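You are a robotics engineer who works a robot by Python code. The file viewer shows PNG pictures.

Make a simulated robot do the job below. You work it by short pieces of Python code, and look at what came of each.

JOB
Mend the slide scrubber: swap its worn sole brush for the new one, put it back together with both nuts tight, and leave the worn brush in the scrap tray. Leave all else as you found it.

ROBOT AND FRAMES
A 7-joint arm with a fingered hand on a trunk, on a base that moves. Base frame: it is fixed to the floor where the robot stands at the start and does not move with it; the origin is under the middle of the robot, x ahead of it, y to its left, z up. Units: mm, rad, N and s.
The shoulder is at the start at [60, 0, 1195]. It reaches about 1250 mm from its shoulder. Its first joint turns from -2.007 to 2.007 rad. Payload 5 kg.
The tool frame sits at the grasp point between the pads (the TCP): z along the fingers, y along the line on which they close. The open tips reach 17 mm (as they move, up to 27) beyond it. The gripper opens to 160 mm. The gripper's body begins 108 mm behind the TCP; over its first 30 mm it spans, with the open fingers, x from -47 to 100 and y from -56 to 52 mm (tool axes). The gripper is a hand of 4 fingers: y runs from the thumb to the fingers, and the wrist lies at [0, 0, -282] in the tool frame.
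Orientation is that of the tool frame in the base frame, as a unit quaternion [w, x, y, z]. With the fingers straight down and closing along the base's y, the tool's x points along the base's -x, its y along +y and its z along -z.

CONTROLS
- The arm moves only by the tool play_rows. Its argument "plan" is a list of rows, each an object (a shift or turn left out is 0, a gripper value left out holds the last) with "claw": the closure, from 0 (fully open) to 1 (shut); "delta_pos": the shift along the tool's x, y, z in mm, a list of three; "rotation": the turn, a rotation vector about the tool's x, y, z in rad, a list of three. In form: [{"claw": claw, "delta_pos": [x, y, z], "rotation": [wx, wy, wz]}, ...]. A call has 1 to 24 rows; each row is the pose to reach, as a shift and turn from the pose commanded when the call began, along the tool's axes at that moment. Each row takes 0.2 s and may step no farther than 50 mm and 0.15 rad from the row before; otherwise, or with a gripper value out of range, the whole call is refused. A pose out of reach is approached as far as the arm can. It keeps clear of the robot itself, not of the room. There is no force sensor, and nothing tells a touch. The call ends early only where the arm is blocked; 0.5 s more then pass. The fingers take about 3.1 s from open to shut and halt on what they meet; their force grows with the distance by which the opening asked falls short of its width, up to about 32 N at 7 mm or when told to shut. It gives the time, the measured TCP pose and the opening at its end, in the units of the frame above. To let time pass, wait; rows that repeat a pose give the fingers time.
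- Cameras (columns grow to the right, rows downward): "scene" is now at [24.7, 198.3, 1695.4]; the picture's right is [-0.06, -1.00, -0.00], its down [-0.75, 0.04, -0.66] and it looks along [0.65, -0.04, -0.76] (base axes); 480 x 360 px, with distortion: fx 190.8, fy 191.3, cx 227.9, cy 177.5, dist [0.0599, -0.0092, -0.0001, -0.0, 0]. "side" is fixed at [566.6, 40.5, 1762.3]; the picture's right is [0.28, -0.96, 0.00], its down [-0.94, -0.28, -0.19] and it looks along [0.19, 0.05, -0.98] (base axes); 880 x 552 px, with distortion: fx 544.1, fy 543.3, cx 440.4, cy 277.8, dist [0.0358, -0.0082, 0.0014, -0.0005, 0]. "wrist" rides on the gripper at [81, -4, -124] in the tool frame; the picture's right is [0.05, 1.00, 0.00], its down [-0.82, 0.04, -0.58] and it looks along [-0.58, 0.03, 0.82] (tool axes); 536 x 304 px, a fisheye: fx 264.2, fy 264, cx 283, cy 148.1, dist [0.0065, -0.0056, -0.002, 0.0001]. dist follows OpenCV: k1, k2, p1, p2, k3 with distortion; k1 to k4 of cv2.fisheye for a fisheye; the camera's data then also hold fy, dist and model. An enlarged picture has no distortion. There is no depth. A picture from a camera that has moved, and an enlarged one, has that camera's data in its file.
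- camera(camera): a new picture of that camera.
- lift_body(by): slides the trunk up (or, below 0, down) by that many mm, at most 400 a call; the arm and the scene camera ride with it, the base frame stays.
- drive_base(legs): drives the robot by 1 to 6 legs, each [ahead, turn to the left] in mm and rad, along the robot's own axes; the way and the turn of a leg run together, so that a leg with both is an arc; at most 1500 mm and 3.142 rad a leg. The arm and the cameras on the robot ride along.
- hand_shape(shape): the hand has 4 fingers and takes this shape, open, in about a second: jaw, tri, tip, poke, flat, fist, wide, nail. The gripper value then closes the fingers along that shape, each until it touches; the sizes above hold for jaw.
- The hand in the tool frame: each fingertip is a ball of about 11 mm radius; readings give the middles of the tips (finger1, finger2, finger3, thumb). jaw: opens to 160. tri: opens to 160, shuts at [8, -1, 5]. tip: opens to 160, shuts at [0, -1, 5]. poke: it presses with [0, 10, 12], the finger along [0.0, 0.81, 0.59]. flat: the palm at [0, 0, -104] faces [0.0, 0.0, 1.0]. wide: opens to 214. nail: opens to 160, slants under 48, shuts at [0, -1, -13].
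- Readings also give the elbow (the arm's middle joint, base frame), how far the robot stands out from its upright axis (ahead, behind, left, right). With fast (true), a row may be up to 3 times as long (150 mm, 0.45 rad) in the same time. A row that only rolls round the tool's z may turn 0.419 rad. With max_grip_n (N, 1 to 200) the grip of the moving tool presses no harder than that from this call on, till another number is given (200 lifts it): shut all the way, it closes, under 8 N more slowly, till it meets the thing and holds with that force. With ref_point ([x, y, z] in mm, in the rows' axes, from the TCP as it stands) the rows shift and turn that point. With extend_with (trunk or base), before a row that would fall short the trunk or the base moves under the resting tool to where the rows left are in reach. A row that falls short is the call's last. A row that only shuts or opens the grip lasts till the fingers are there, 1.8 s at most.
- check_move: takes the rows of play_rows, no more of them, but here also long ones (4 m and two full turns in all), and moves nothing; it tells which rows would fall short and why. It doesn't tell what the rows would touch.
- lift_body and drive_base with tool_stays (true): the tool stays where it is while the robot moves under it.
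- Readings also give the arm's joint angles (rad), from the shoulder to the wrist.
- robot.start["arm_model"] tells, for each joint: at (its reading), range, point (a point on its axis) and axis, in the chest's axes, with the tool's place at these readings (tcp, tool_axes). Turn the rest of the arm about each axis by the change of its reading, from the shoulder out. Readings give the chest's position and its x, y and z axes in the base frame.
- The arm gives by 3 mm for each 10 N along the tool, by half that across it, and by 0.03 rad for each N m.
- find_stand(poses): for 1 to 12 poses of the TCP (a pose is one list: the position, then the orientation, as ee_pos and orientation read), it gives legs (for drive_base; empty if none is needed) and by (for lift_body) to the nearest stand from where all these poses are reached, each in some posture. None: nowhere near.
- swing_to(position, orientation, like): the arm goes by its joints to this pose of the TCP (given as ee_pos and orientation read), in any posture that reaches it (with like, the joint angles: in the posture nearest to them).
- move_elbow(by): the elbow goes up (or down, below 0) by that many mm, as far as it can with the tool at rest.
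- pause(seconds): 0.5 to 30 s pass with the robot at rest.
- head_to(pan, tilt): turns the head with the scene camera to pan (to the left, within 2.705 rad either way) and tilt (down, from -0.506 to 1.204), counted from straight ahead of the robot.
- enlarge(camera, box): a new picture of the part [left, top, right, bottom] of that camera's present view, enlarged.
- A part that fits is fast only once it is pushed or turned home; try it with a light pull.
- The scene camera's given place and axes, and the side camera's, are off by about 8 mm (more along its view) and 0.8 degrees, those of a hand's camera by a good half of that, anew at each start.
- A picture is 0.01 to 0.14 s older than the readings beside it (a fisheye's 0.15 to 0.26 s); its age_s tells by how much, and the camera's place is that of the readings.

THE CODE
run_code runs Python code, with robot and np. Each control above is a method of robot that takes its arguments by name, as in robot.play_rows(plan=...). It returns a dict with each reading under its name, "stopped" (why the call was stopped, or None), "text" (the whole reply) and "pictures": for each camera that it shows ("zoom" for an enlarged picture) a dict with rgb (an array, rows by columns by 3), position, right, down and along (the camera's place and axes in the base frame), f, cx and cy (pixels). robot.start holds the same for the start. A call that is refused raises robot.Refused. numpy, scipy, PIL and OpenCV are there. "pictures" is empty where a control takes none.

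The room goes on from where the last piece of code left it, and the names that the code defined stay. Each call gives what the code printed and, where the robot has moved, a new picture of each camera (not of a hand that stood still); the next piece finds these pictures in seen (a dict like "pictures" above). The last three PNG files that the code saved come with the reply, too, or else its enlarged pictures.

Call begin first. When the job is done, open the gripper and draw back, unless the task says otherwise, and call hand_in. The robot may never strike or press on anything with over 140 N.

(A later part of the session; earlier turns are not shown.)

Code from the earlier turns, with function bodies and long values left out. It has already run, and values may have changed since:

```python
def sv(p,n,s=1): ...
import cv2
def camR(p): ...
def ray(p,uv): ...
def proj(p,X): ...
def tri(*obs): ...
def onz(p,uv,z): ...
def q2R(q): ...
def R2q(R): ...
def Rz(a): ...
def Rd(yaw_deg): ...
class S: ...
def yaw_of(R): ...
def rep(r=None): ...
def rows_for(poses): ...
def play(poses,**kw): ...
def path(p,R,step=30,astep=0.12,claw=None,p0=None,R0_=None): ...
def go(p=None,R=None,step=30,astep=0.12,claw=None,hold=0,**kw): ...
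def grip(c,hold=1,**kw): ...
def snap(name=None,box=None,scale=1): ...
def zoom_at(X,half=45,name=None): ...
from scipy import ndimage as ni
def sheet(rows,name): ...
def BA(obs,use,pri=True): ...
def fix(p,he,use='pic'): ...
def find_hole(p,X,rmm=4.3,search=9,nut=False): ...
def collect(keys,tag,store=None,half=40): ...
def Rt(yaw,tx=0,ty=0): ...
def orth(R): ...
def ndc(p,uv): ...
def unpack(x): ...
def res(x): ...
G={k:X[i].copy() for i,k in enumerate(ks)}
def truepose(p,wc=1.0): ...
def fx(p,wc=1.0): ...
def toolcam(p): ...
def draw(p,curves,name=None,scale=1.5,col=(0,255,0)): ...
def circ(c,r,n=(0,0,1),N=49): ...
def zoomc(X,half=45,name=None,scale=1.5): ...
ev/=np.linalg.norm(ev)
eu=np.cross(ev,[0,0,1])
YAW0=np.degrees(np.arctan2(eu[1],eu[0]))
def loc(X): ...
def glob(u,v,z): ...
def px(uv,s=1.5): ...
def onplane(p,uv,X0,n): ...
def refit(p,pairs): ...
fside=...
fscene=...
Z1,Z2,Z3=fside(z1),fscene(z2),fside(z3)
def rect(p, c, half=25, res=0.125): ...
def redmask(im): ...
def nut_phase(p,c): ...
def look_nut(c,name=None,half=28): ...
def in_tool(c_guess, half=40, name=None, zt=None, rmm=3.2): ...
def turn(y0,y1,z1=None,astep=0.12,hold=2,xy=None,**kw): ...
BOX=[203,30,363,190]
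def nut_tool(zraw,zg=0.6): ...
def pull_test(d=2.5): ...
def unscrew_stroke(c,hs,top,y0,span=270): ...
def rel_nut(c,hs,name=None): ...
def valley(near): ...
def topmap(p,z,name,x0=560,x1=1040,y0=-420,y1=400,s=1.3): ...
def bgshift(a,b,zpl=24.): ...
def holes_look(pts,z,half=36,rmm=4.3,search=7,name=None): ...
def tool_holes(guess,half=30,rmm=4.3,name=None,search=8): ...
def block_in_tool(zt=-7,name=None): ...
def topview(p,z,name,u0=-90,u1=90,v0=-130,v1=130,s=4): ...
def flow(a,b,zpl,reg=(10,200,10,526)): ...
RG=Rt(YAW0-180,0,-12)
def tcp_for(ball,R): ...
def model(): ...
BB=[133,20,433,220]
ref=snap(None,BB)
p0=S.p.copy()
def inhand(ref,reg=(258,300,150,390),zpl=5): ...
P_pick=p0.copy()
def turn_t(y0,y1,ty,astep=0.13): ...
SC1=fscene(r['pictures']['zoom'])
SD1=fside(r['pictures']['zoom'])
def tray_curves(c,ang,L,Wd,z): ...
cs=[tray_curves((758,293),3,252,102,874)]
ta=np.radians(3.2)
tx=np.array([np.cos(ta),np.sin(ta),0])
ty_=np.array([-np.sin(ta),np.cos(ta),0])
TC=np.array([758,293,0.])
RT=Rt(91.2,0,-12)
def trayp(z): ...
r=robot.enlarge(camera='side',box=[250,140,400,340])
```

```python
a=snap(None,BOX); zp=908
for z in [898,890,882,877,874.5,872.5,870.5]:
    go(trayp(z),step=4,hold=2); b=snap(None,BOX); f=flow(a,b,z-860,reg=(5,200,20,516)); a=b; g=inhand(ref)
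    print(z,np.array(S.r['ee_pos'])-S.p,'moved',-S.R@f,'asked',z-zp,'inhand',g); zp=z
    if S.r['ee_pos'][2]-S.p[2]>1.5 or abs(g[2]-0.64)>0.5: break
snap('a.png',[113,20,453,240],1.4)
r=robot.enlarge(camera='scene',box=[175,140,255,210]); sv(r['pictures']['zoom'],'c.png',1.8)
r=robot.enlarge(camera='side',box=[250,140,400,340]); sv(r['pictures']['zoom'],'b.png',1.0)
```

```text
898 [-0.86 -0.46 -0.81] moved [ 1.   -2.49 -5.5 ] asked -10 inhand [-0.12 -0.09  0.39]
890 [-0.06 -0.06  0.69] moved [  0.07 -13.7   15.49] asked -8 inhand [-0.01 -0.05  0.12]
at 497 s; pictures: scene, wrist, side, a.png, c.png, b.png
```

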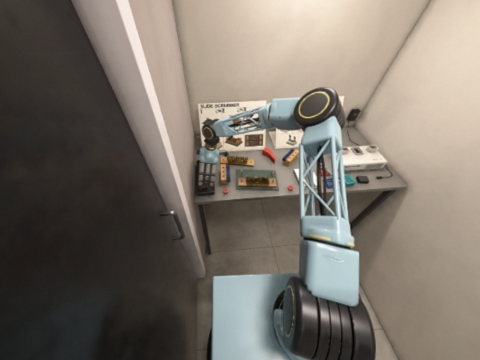

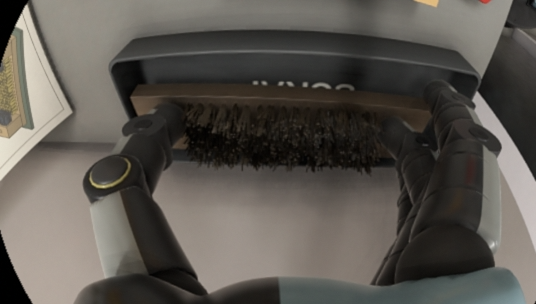

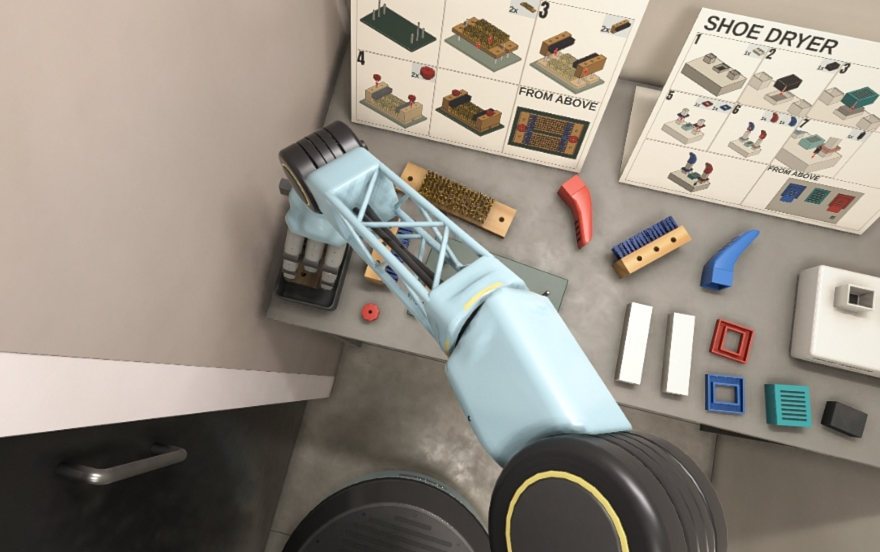

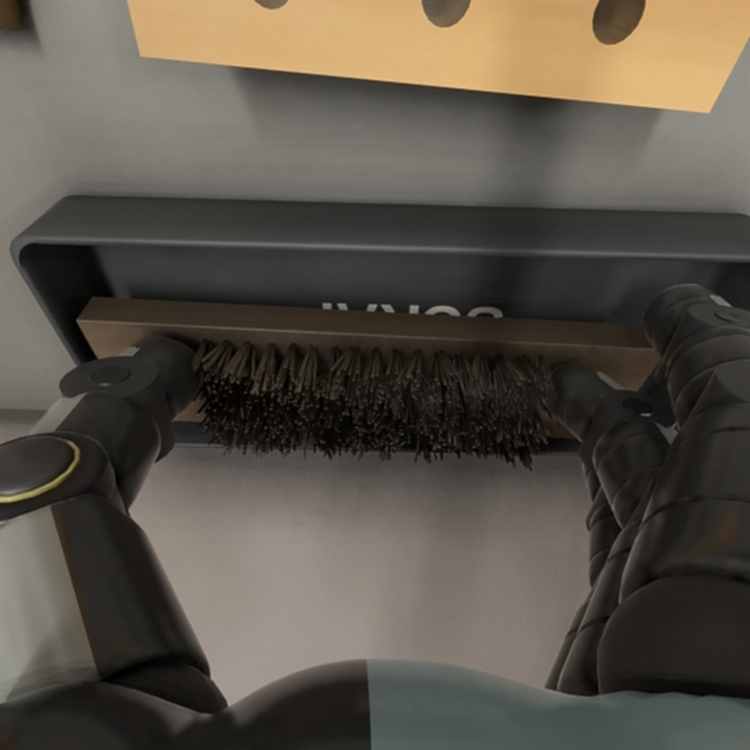

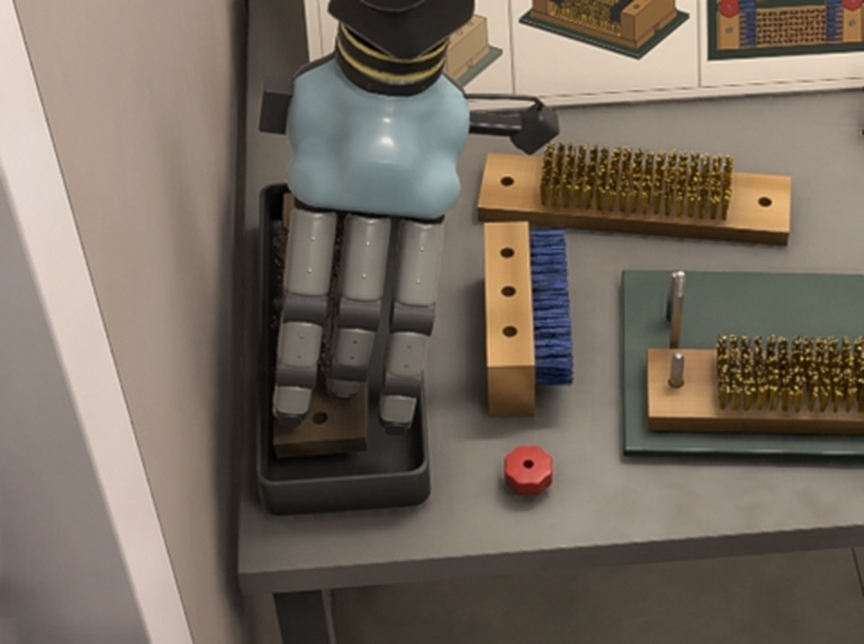

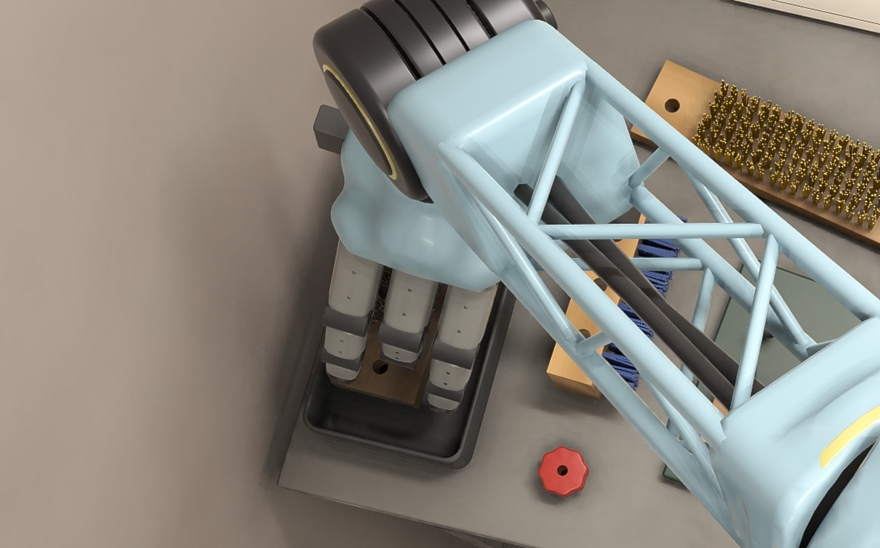

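```python
def trayp(z): return tcp_for(TC+8*tx-3.5*ty_+[0,0,z],RT)
for z in [882,877,874.5,872.5]:
    go(trayp(z),step=4,hold=2); g=inhand(ref)
    print(z,np.array(S.r['ee_pos'])-S.p,'inhand',g,S.r['fingertips'])
    if S.r['ee_pos'][2]-S.p[2]>1.8: break
snap('a.png',[113,20,453,240],1.4)
r=robot.enlarge(camera='scene',box=[175,140,255,210]); sv(r['pictures']['zoom'],'c.png',1.8)
r=robot.enlarge(camera='side',box=[250,140,400,340]); sv(r['pictures']['zoom'],'b.png',1.0)
```

```text
882 [-1.4  -0.86 -2.01] inhand [ 0.28  0.06 -0.46] [[29.8, 94.1, 4.2], [0.0, 70.4, 6.7], [-30.7, 94.4, 3.8], [-0.1, -74.2, 5.4]]
877 [ 0.5  -0.76 -0.41] inhand [ 0.33  0.06 -0.54] [[29.8, 94.1, 4.2], [0.0, 70.4, 6.7], [-30.7, 94.4, 3.8], [-0.1, -74.2, 5.4]]
874.5 [-1.    1.84  0.39] inhand [ 0.19 -0.03 -0.31] [[29.8, 94.1, 4.2], [0.0, 70.4, 6.7], [-30.7, 94.4, 3.8], [0.6, -73.3, 3.9]]
872.5 [ 0.5  -0.36  0.29] inhand [ 0.26 -0.06 -0.23] [[29.8, 94.1, 4.2], [0.0, 70.4, 6.7], [-30.7, 94.4, 3.8], [0.6, -73.3, 3.9]]
at 501 s; pictures: scene, wrist, side, a.png, c.png, b.png
```

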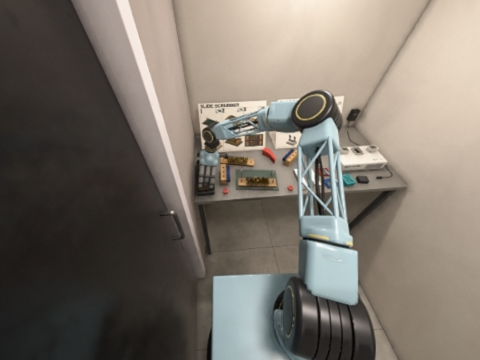

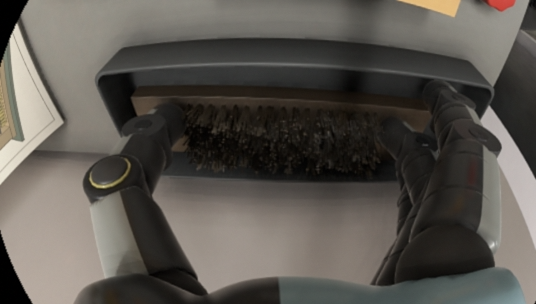

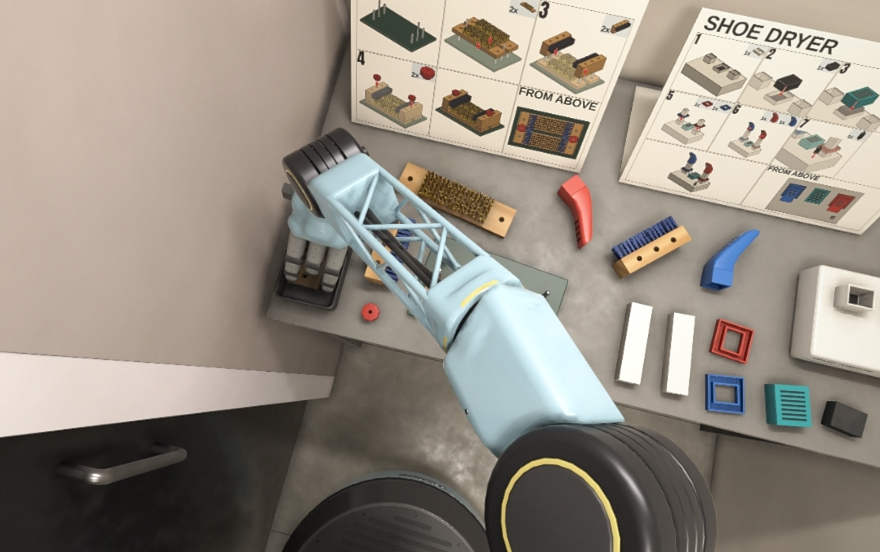

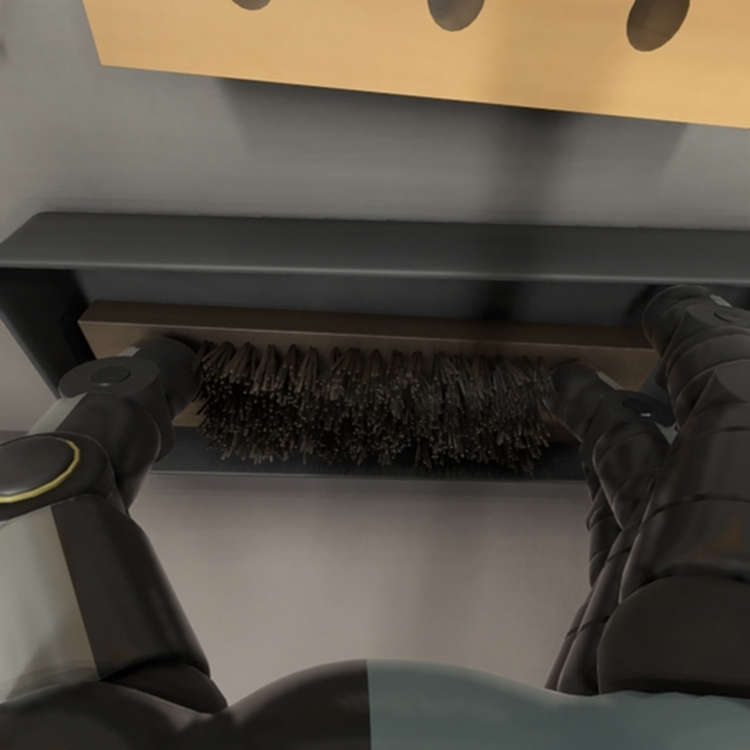

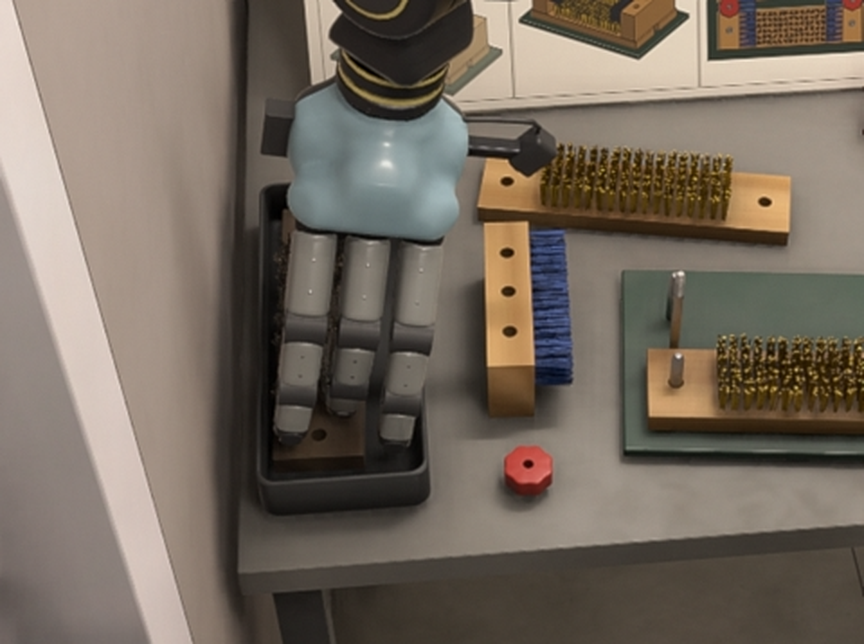

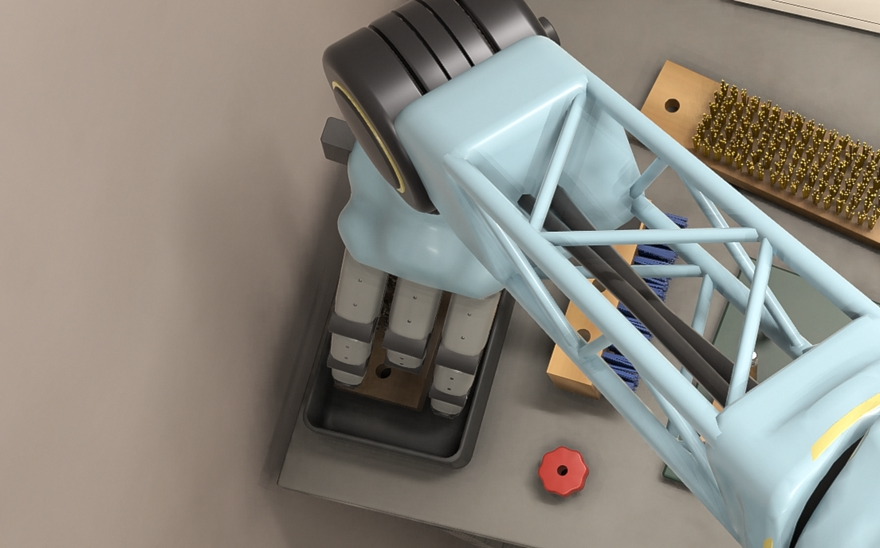

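```python
play([(S.p,S.R,0.15),(S.p+[0,0,8],S.R,0.15),(S.p+[0,0,20],S.R,0.15),(S.p+[0,0,35],S.R,0.15)]); rep()
go(trayp(970),step=15,hold=1); snap('a.png',[113,0,453,200],1.4)
go([750,120,1010],Rd(80),step=25,hold=1); S.yaw=80
r=robot.enlarge(camera='scene',box=[175,140,255,210]); sv(r['pictures']['zoom'],'c.png',1.8)
r=robot.enlarge(camera='side',box=[250,140,400,340]); draw(fside(r['pictures']['zoom']),cs,'b.png',1.0)
```

```text
t 502.5 pos [764.8, 290.7, 910.4] err [-1.4   1.64 -1.31] roterr(deg,base) [-0.15  0.18  0.2 ] yaw 91.4 w 137.1 stopped None
   tips [[30.0, 122.9, -13.7], [0.0, 79.1, 8.0], [-29.9, 123.3, -12.3], [-0.2, -80.0, 4.8]] q [0.271, 1.103, 0.963, 1.559, -0.859, 0.88, -2.269]
at 506 s; pictures: scene, wrist, side, a.png, c.png, b.png
```

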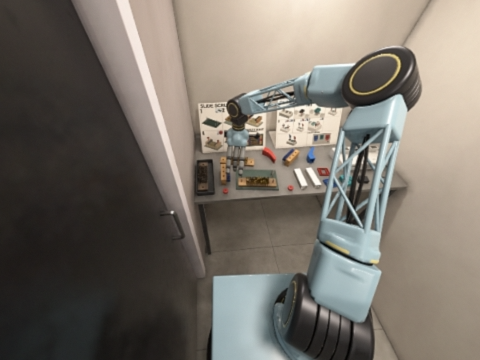

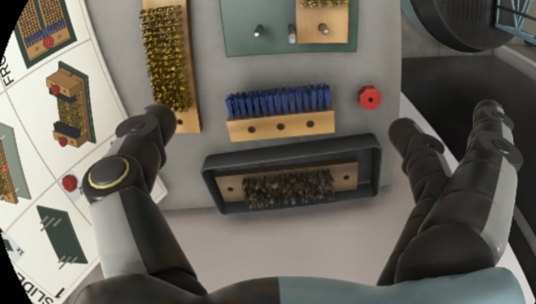

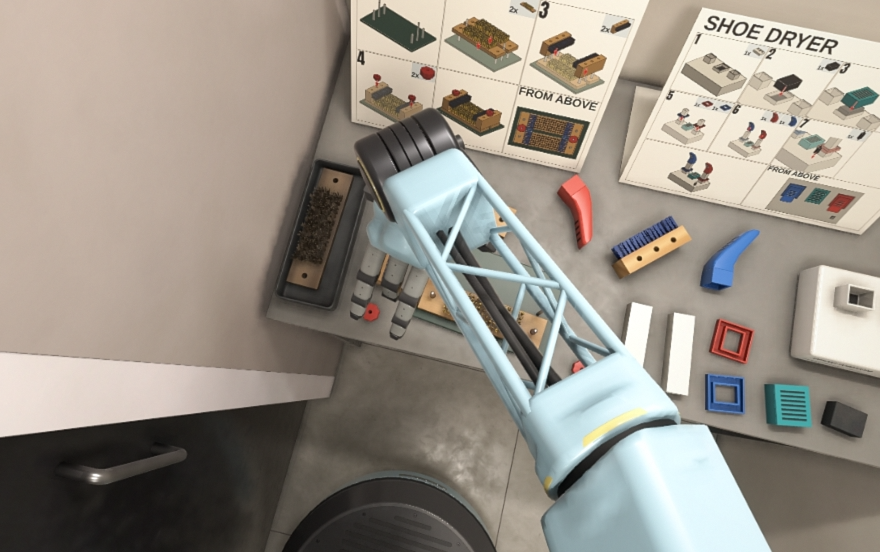

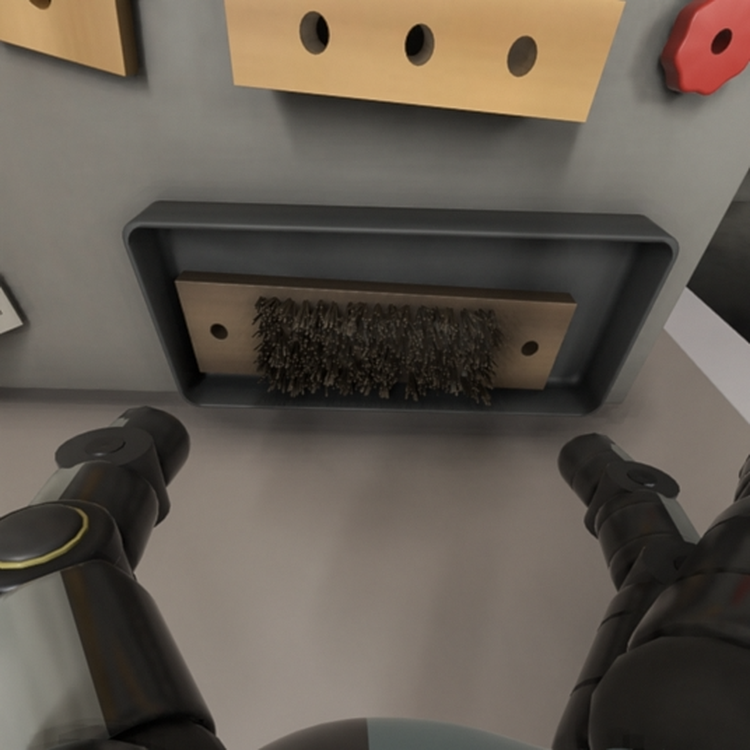

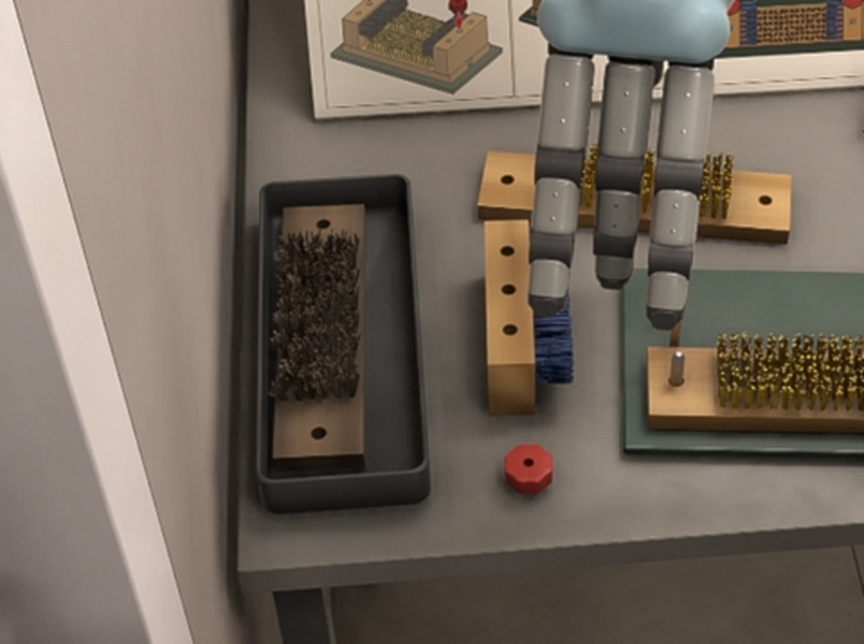

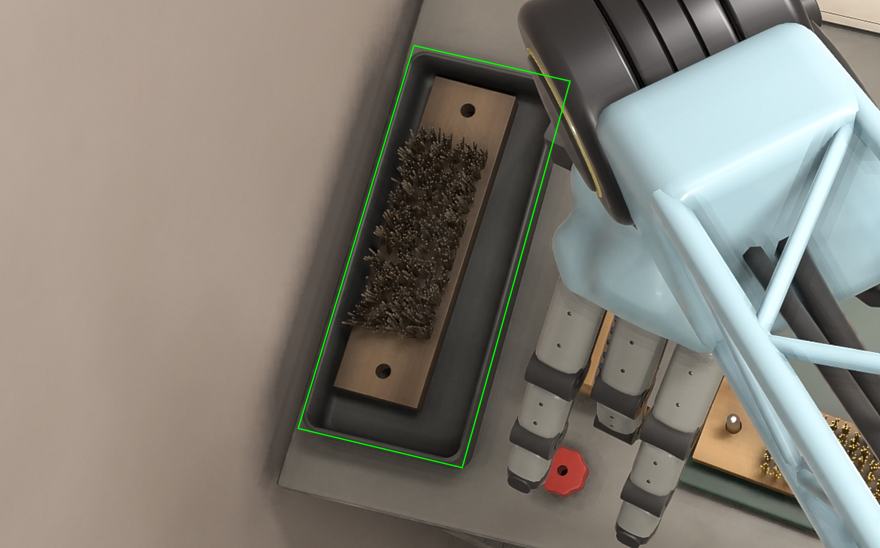

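```python
def find_tip(p,X,search=5):
    # bright flat top of a pin or stud
    uv=proj(p,X)[0]; s=p['f']/((np.array(X)-p['position'])@camR(p))[2]
    g=ni.gaussian_filter(p['rgb'].astype(float).min(2),1.5); yy,xx=np.mgrid[:g.shape[0],:g.shape[1]]; m=np.hypot(xx-uv[0],yy-uv[1])<search*s
    i=np.unravel_index(np.argmax(g*m),g.shape); lab,_=ni.label((g>0.85*g[i])&m); k=lab==lab[i]
    return np.array([xx[k].mean(),yy[k].mean()]),np.sqrt(k.sum()/np.pi)/s
ob={}; tiles=[]
for p,R in [([790,90,985],Rt(-8,0,0)),([830,60,985],Rt(-8,0,12)),([770,40,990],Rt(-4,0,15)),([740,0,975],Rt(-4,0,5))]:
    go(p,R,astep=0.14,hold=2); S.r=robot.pause(seconds=0.5); row=[]
    rw=fx(snap())
    for k,X in [('newL',G['newL']),('newR',G['newR']),('pL',glob(32.95,87.8,890)),('pR',glob(32.95,-87.8,890))]:
        uv=proj(rw,X)[0]
        if not(10<uv[1]<260 and 20<uv[0]<516): continue
        z=zoomc(X,24); im=z['rgb'].copy()
        b=find_hole(z,X,search=6) if k[0]=='n' else (0,)+find_tip(z,X)
        if b is not None: ob.setdefault(k,[]).append((z,b[1])); cv2.drawMarker(im,tuple(int(round(t)) for t in b[1]),(0,255,0),0,30,2); print(k,onz(z,b[1],X[2])-X,b[2])
        cv2.drawMarker(im,tuple(int(round(t)) for t in proj(z,X)[0]),(255,0,0),1,20,2)
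        row.append(cv2.resize(im,(250,250),interpolation=cv2.INTER_AREA))
    tiles.append(row)
sheet(tiles,'a.png'); S.yaw=-4
```

```text
newL [ 0.07 -0.5   0.  ] 7.558310234265927
newR [-0.12 -0.4   0.  ] 7.947502048142038
pL [ 0.07 -0.35  0.  ] 1.3747419113385249
pR [-0.33  0.8   0.  ] 0.8973678464126958
newR [ 0.42 -0.06  0.  ] 9.019109921211864
pL [ 0.15 -0.79  0.  ] 0.7420272173921374
pR [0.78 0.75 0.  ] 0.8914920701576211
newL [0.91 1.06 0.  ] 7.9454390234008425
newR [1.06 0.73 0.  ] 8.714609901143056
pL [ 1.03 -0.38  0.  ] 0.37725194821841834
pR [1.09 0.51 0.  ] 1.4410170147964538
newR [ 0.15 -0.25  0.  ] 7.752310456019869
pL [-0.25 -1.28  0.  ] 0.7493283666295906
pR [-0.06  0.04  0.  ] 1.403214994314737
at 514 s; pictures: scene, wrist, side, a.png
```

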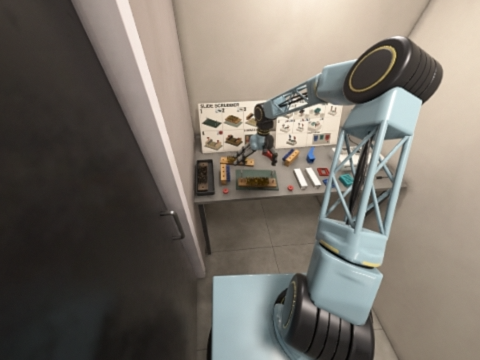

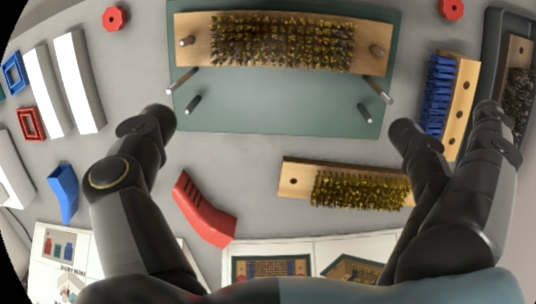

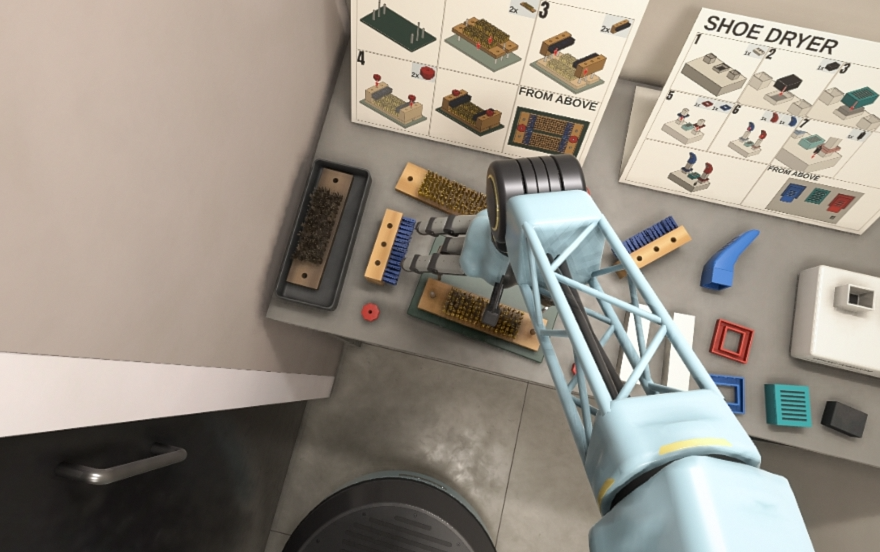

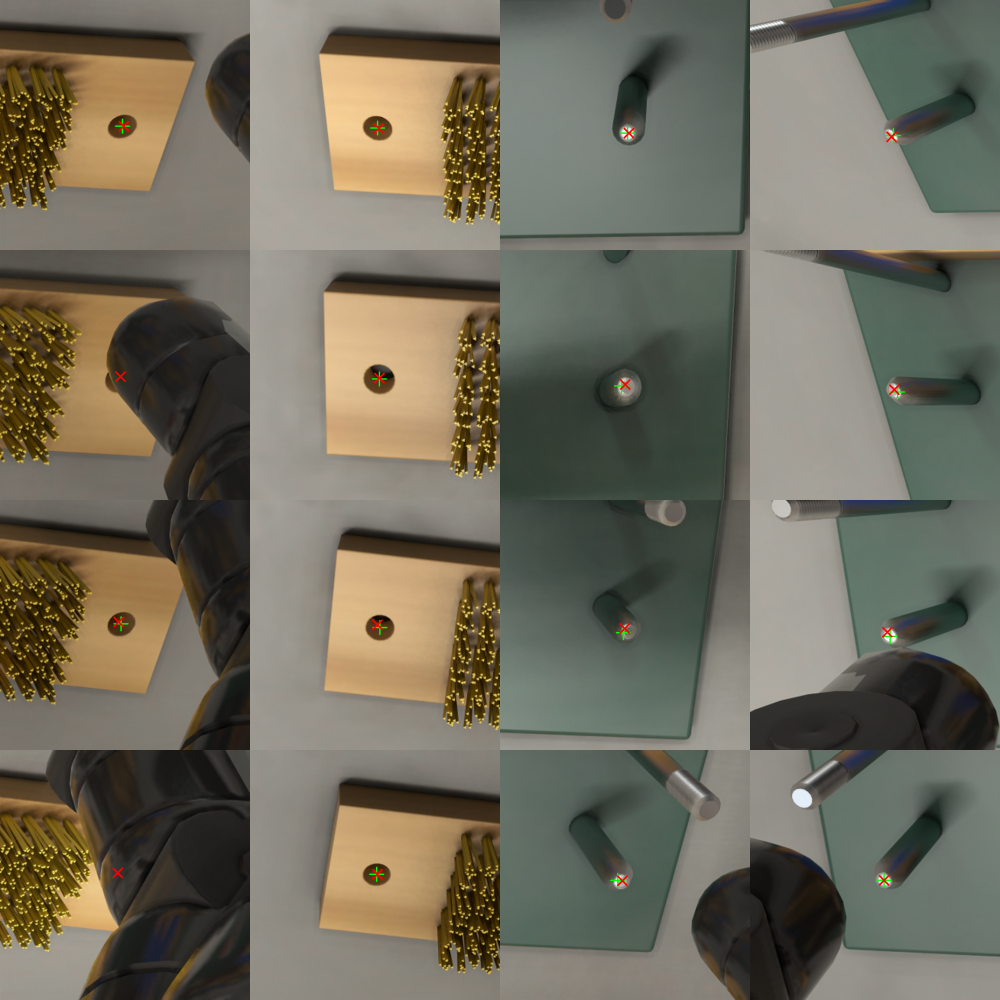

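```python
NC=(G['newL']+G['newR'])/2+[0.3,0,0]; en=G['newL']-G['newR']; en[2]=0; en/=np.linalg.norm(en); un=np.cross(en,[0,0,1]); YN=np.degrees(np.arctan2(un[1],un[0])); print(NC,YN)
RN=Rt(YN,0,-12)
def newp(z): b=NC-17*un; b[2]=z; return tcp_for(b,RN)
go(newp(975),RN,step=20); go(newp(900),step=12,hold=2); rep()
def newmodel():
    cs=[circ(G['newL'],4.4),circ(G['newR'],4.4)]
    for z in(854.1,840.3): cs.append(np.array([np.r_[NC[:2],z]+a*un+b*en for a,b in[(-27,-104.5),(27,-104.5),(27,104.5),(-27,104.5),(-27,-104.5)]]))
    return cs
W=fx(snap(None,BB)); draw(W,newmodel(),'a.png',1.6)
r=robot.enlarge(camera='scene',box=[200,130,280,190]); sv(r['pictures']['zoom'],'c.png',1.8)
```

```text
[883.22  98.53 854.13] -8.648211711973872
t 518.4 pos [865.9, 101.4, 902.9] err [ 0.37  0.17 -1.31] roterr(deg,base) [-0.03 -0.08  0.11] yaw -8.5 w 136.3 stopped None
   tips [[30.1, 125.1, -15.2], [0.0, 79.1, 8.0], [-29.8, 123.5, -14.8], [0.0, -80.6, 4.2]] q [0.154, 0.92, 0.461, 1.524, -0.714, 0.66, -0.768]
at 518 s; pictures: scene, wrist, side, a.png, c.png
```

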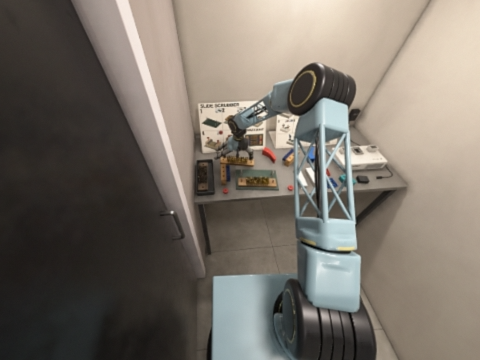

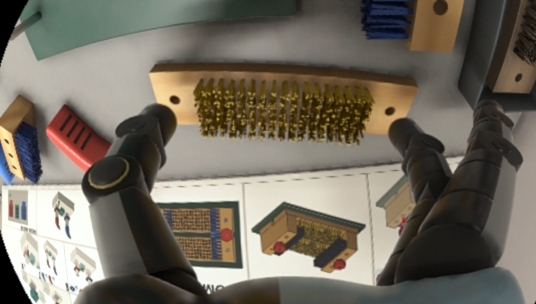

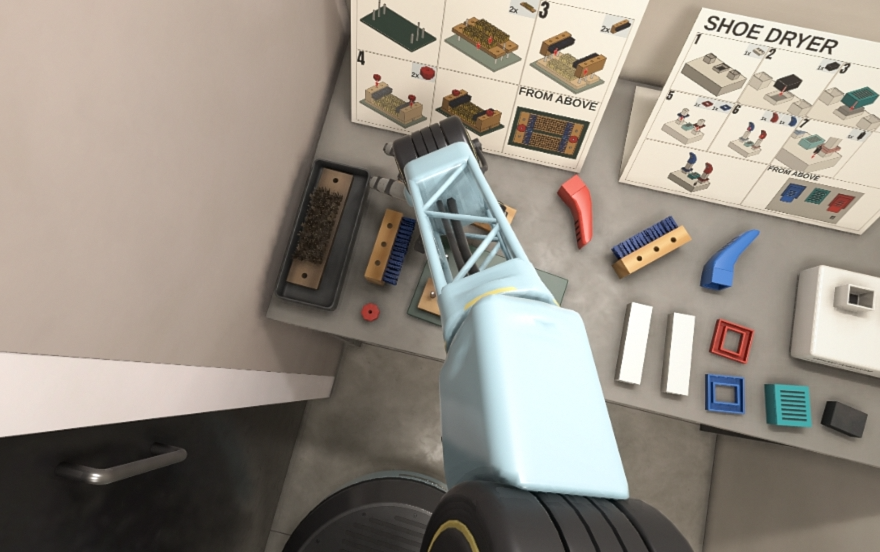

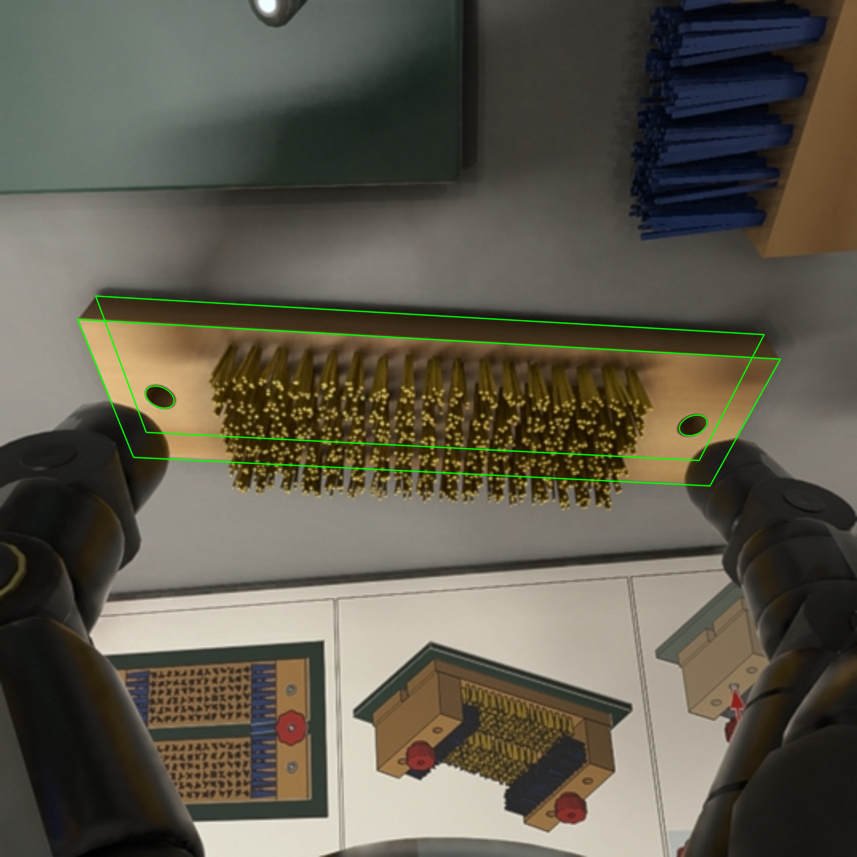

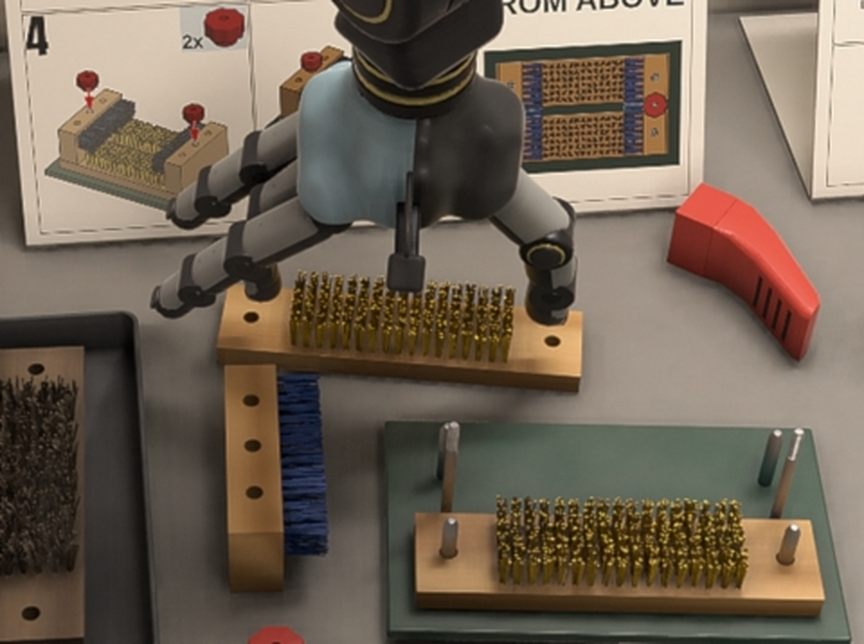

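```python
go(newp(880),step=6,hold=1); go(newp(869.3),step=3,hold=2); rep()
Wn0=snap(None,BB)
grip(0.21,2,max_grip_n=28); grip(0.28,4); rep(); Wn1=snap(None,BB)
go(newp(900),step=4,hold=2); rep(); ref2=snap(None,BB)
print('close',flow(Wn0,Wn1,5,reg=(258,300,150,390)),'lift',flow(Wn1,ref2,5,reg=(258,300,150,390)))
# model of a sole brush in the tool frame, as the worn one was held
Tp=np.array(P_pick)+[-0.5,0,-1.0]
def sole_pts(): return np.array([[a,b,z] for z in(0,-13.8) for a,b in[(-27,-104.5),(27,-104.5),(27,104.5),(-27,104.5)]],float)
Rs=np.stack([eu,ev,[0,0,1]],1); T0_R=RG.T@Rs; T0_t=RG.T@(glob(32.95,0,864.5)-Tp); print(T0_t)
def sole_curves(R,t):
    Pn=sole_pts()@R.T+t; return [Pn[[0,1,2,3,0]],Pn[[1,5,6,2]]]+[circ(R@np.array([0,b,0])+t,4.4,R[:,2]) for b in(-87.8,87.8)]
draw(toolcam(ref),sole_curves(T0_R,T0_t),'a.png',1.8); draw(toolcam(ref2),sole_curves(T0_R,T0_t),'b.png',1.8)
```

```text
t 521.0 pos [866.0, 101.5, 872.2] err [ 0.47  0.27 -1.31] roterr(deg,base) [-0.03 -0.08  0.11] yaw -8.5 w 136.3 stopped None
   tips [[30.1, 125.1, -15.2], [0.0, 79.1, 8.0], [-29.8, 123.5, -14.8], [0.0, -80.6, 4.2]] q [0.134, 0.958, 0.433, 1.518, -0.731, 0.623, -0.749]
t 523.7 pos [864.9, 102.0, 872.8] err [-0.63  0.77 -0.71] roterr(deg,base) [-0.15 -0.07  0.1 ] yaw -8.5 w 128.8 stopped None
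   tips [[29.7, 95.8, 3.8], [0.3, 71.3, 6.6], [-30.4, 96.3, 3.6], [-1.0, -74.9, 4.9]] q [0.134, 0.958, 0.433, 1.518, -0.73, 0.625, -0.749]
t 525.8 pos [866.1, 101.8, 903.3] err [ 0.57  0.57 -0.91] roterr(deg,base) [-0.02  0.03  0.11] yaw -8.5 w 128.5 stopped None
   tips [[30.4, 94.4, 3.9], [0.3, 71.3, 6.6], [-29.8, 95.3, 3.9], [-1.0, -74.9, 4.9]] q [0.15, 0.918, 0.456, 1.524, -0.707, 0.658, -0.771]
close [-0.7  -0.27  0.42] lift [-0.06  0.04  0.1 ]
[-13.28  -0.03  21.44]
at 526 s; pictures: scene, wrist, side, a.png, b.png
```

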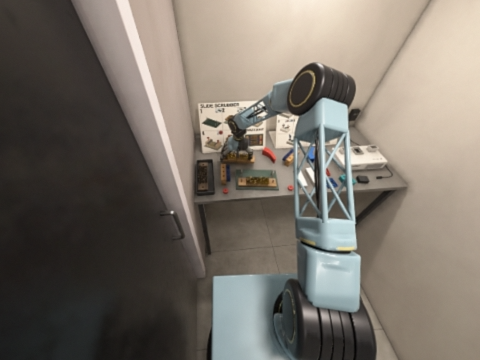

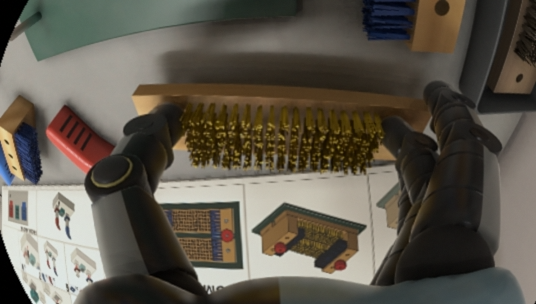

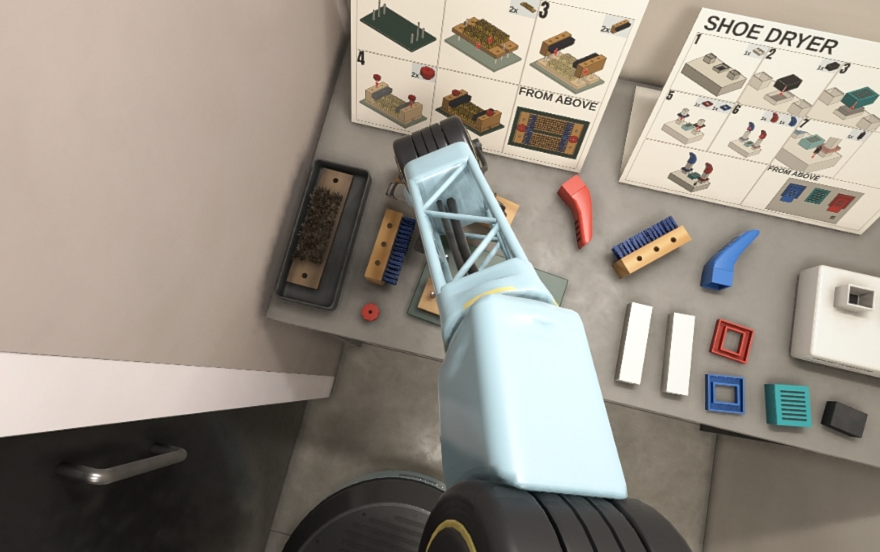

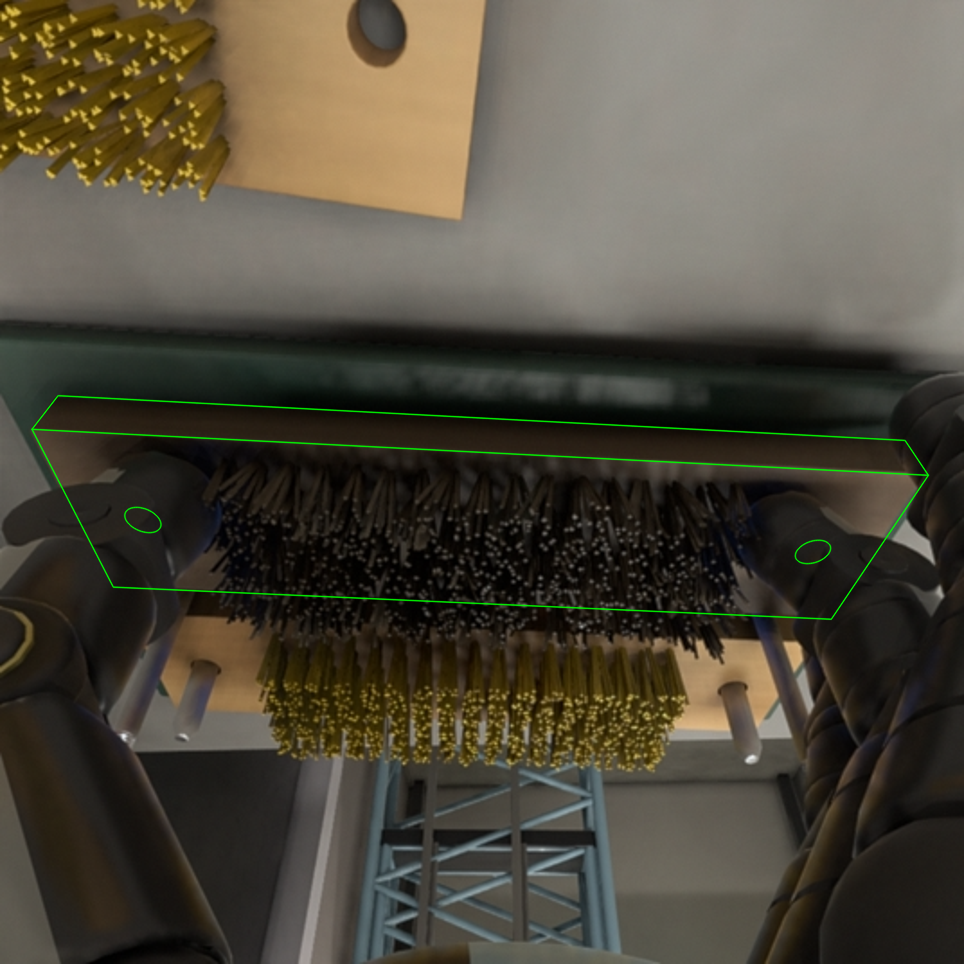

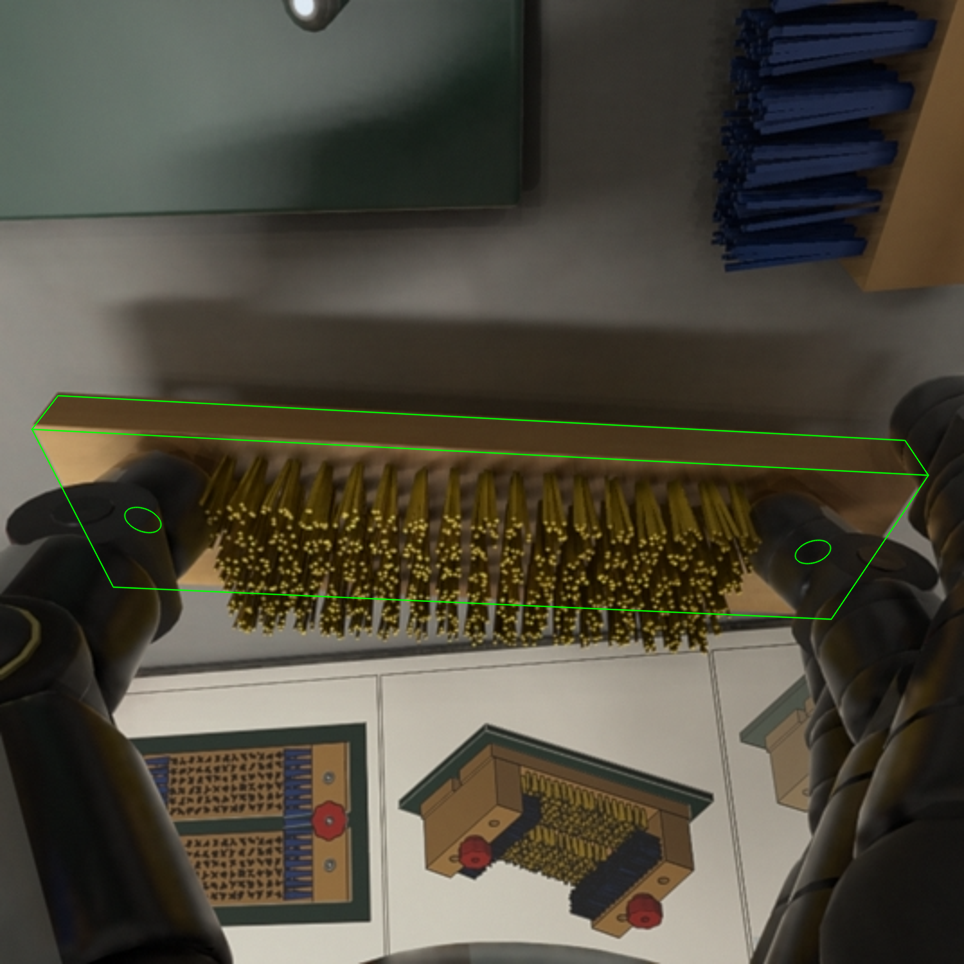

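```python
go(newp(990),step=12); go([750,10,1005],step=20)
turn_t(YN,YAW0-180,-12); go(P_pick+[0,0,95],RG,step=15); go(P_pick+[0,0,48],step=8,hold=3); rep(); print(inhand(ref2))
draw(toolcam(snap(None,BB)),sole_curves(T0_R,T0_t),'a.png',1.6)
def fixedviews():
    sc=fscene(robot.enlarge(camera='scene',box=[220,145,300,205])['pictures']['zoom'])
    sd=fside(robot.enlarge(camera='side',box=[400,220,500,310])['pictures']['zoom']); return sc,sd
sc,sd=fixedviews(); zt=864.5+48
cv_=[circ(glob(32.95,b,zt),4.4) for b in(-87.8,87.8)]+[circ(glob(a,b,z),2) for a,z in((-32.95,890),(0,926.5)) for b in(-87.8,87.8)]+[np.array([glob(32.95+a,b,zt) for a,b in[(-27,-104.5),(27,-104.5),(27,104.5),(-27,104.5),(-27,-104.5)]])]
draw(sc,cv_,'b.png',2.2); draw(sd,cv_,'c.png',1.0)
```

```text
t 538.4 pos [784.1, -4.7, 930.7] err [ 0.14  0.67 -1.01] roterr(deg,base) [ 0.19 -0.17  0.13] yaw 176.4 w 128.2 stopped None
   tips [[30.4, 94.4, 3.9], [0.3, 69.4, 7.7], [-30.2, 94.5, 5.0], [0.2, -73.2, 4.1]] q [-0.051, 0.873, -0.099, 1.435, 0.101, 1.045, 1.553]
[-0.34 -0.29  0.32]
at 538 s; pictures: scene, wrist, side, a.png, b.png, c.png
```

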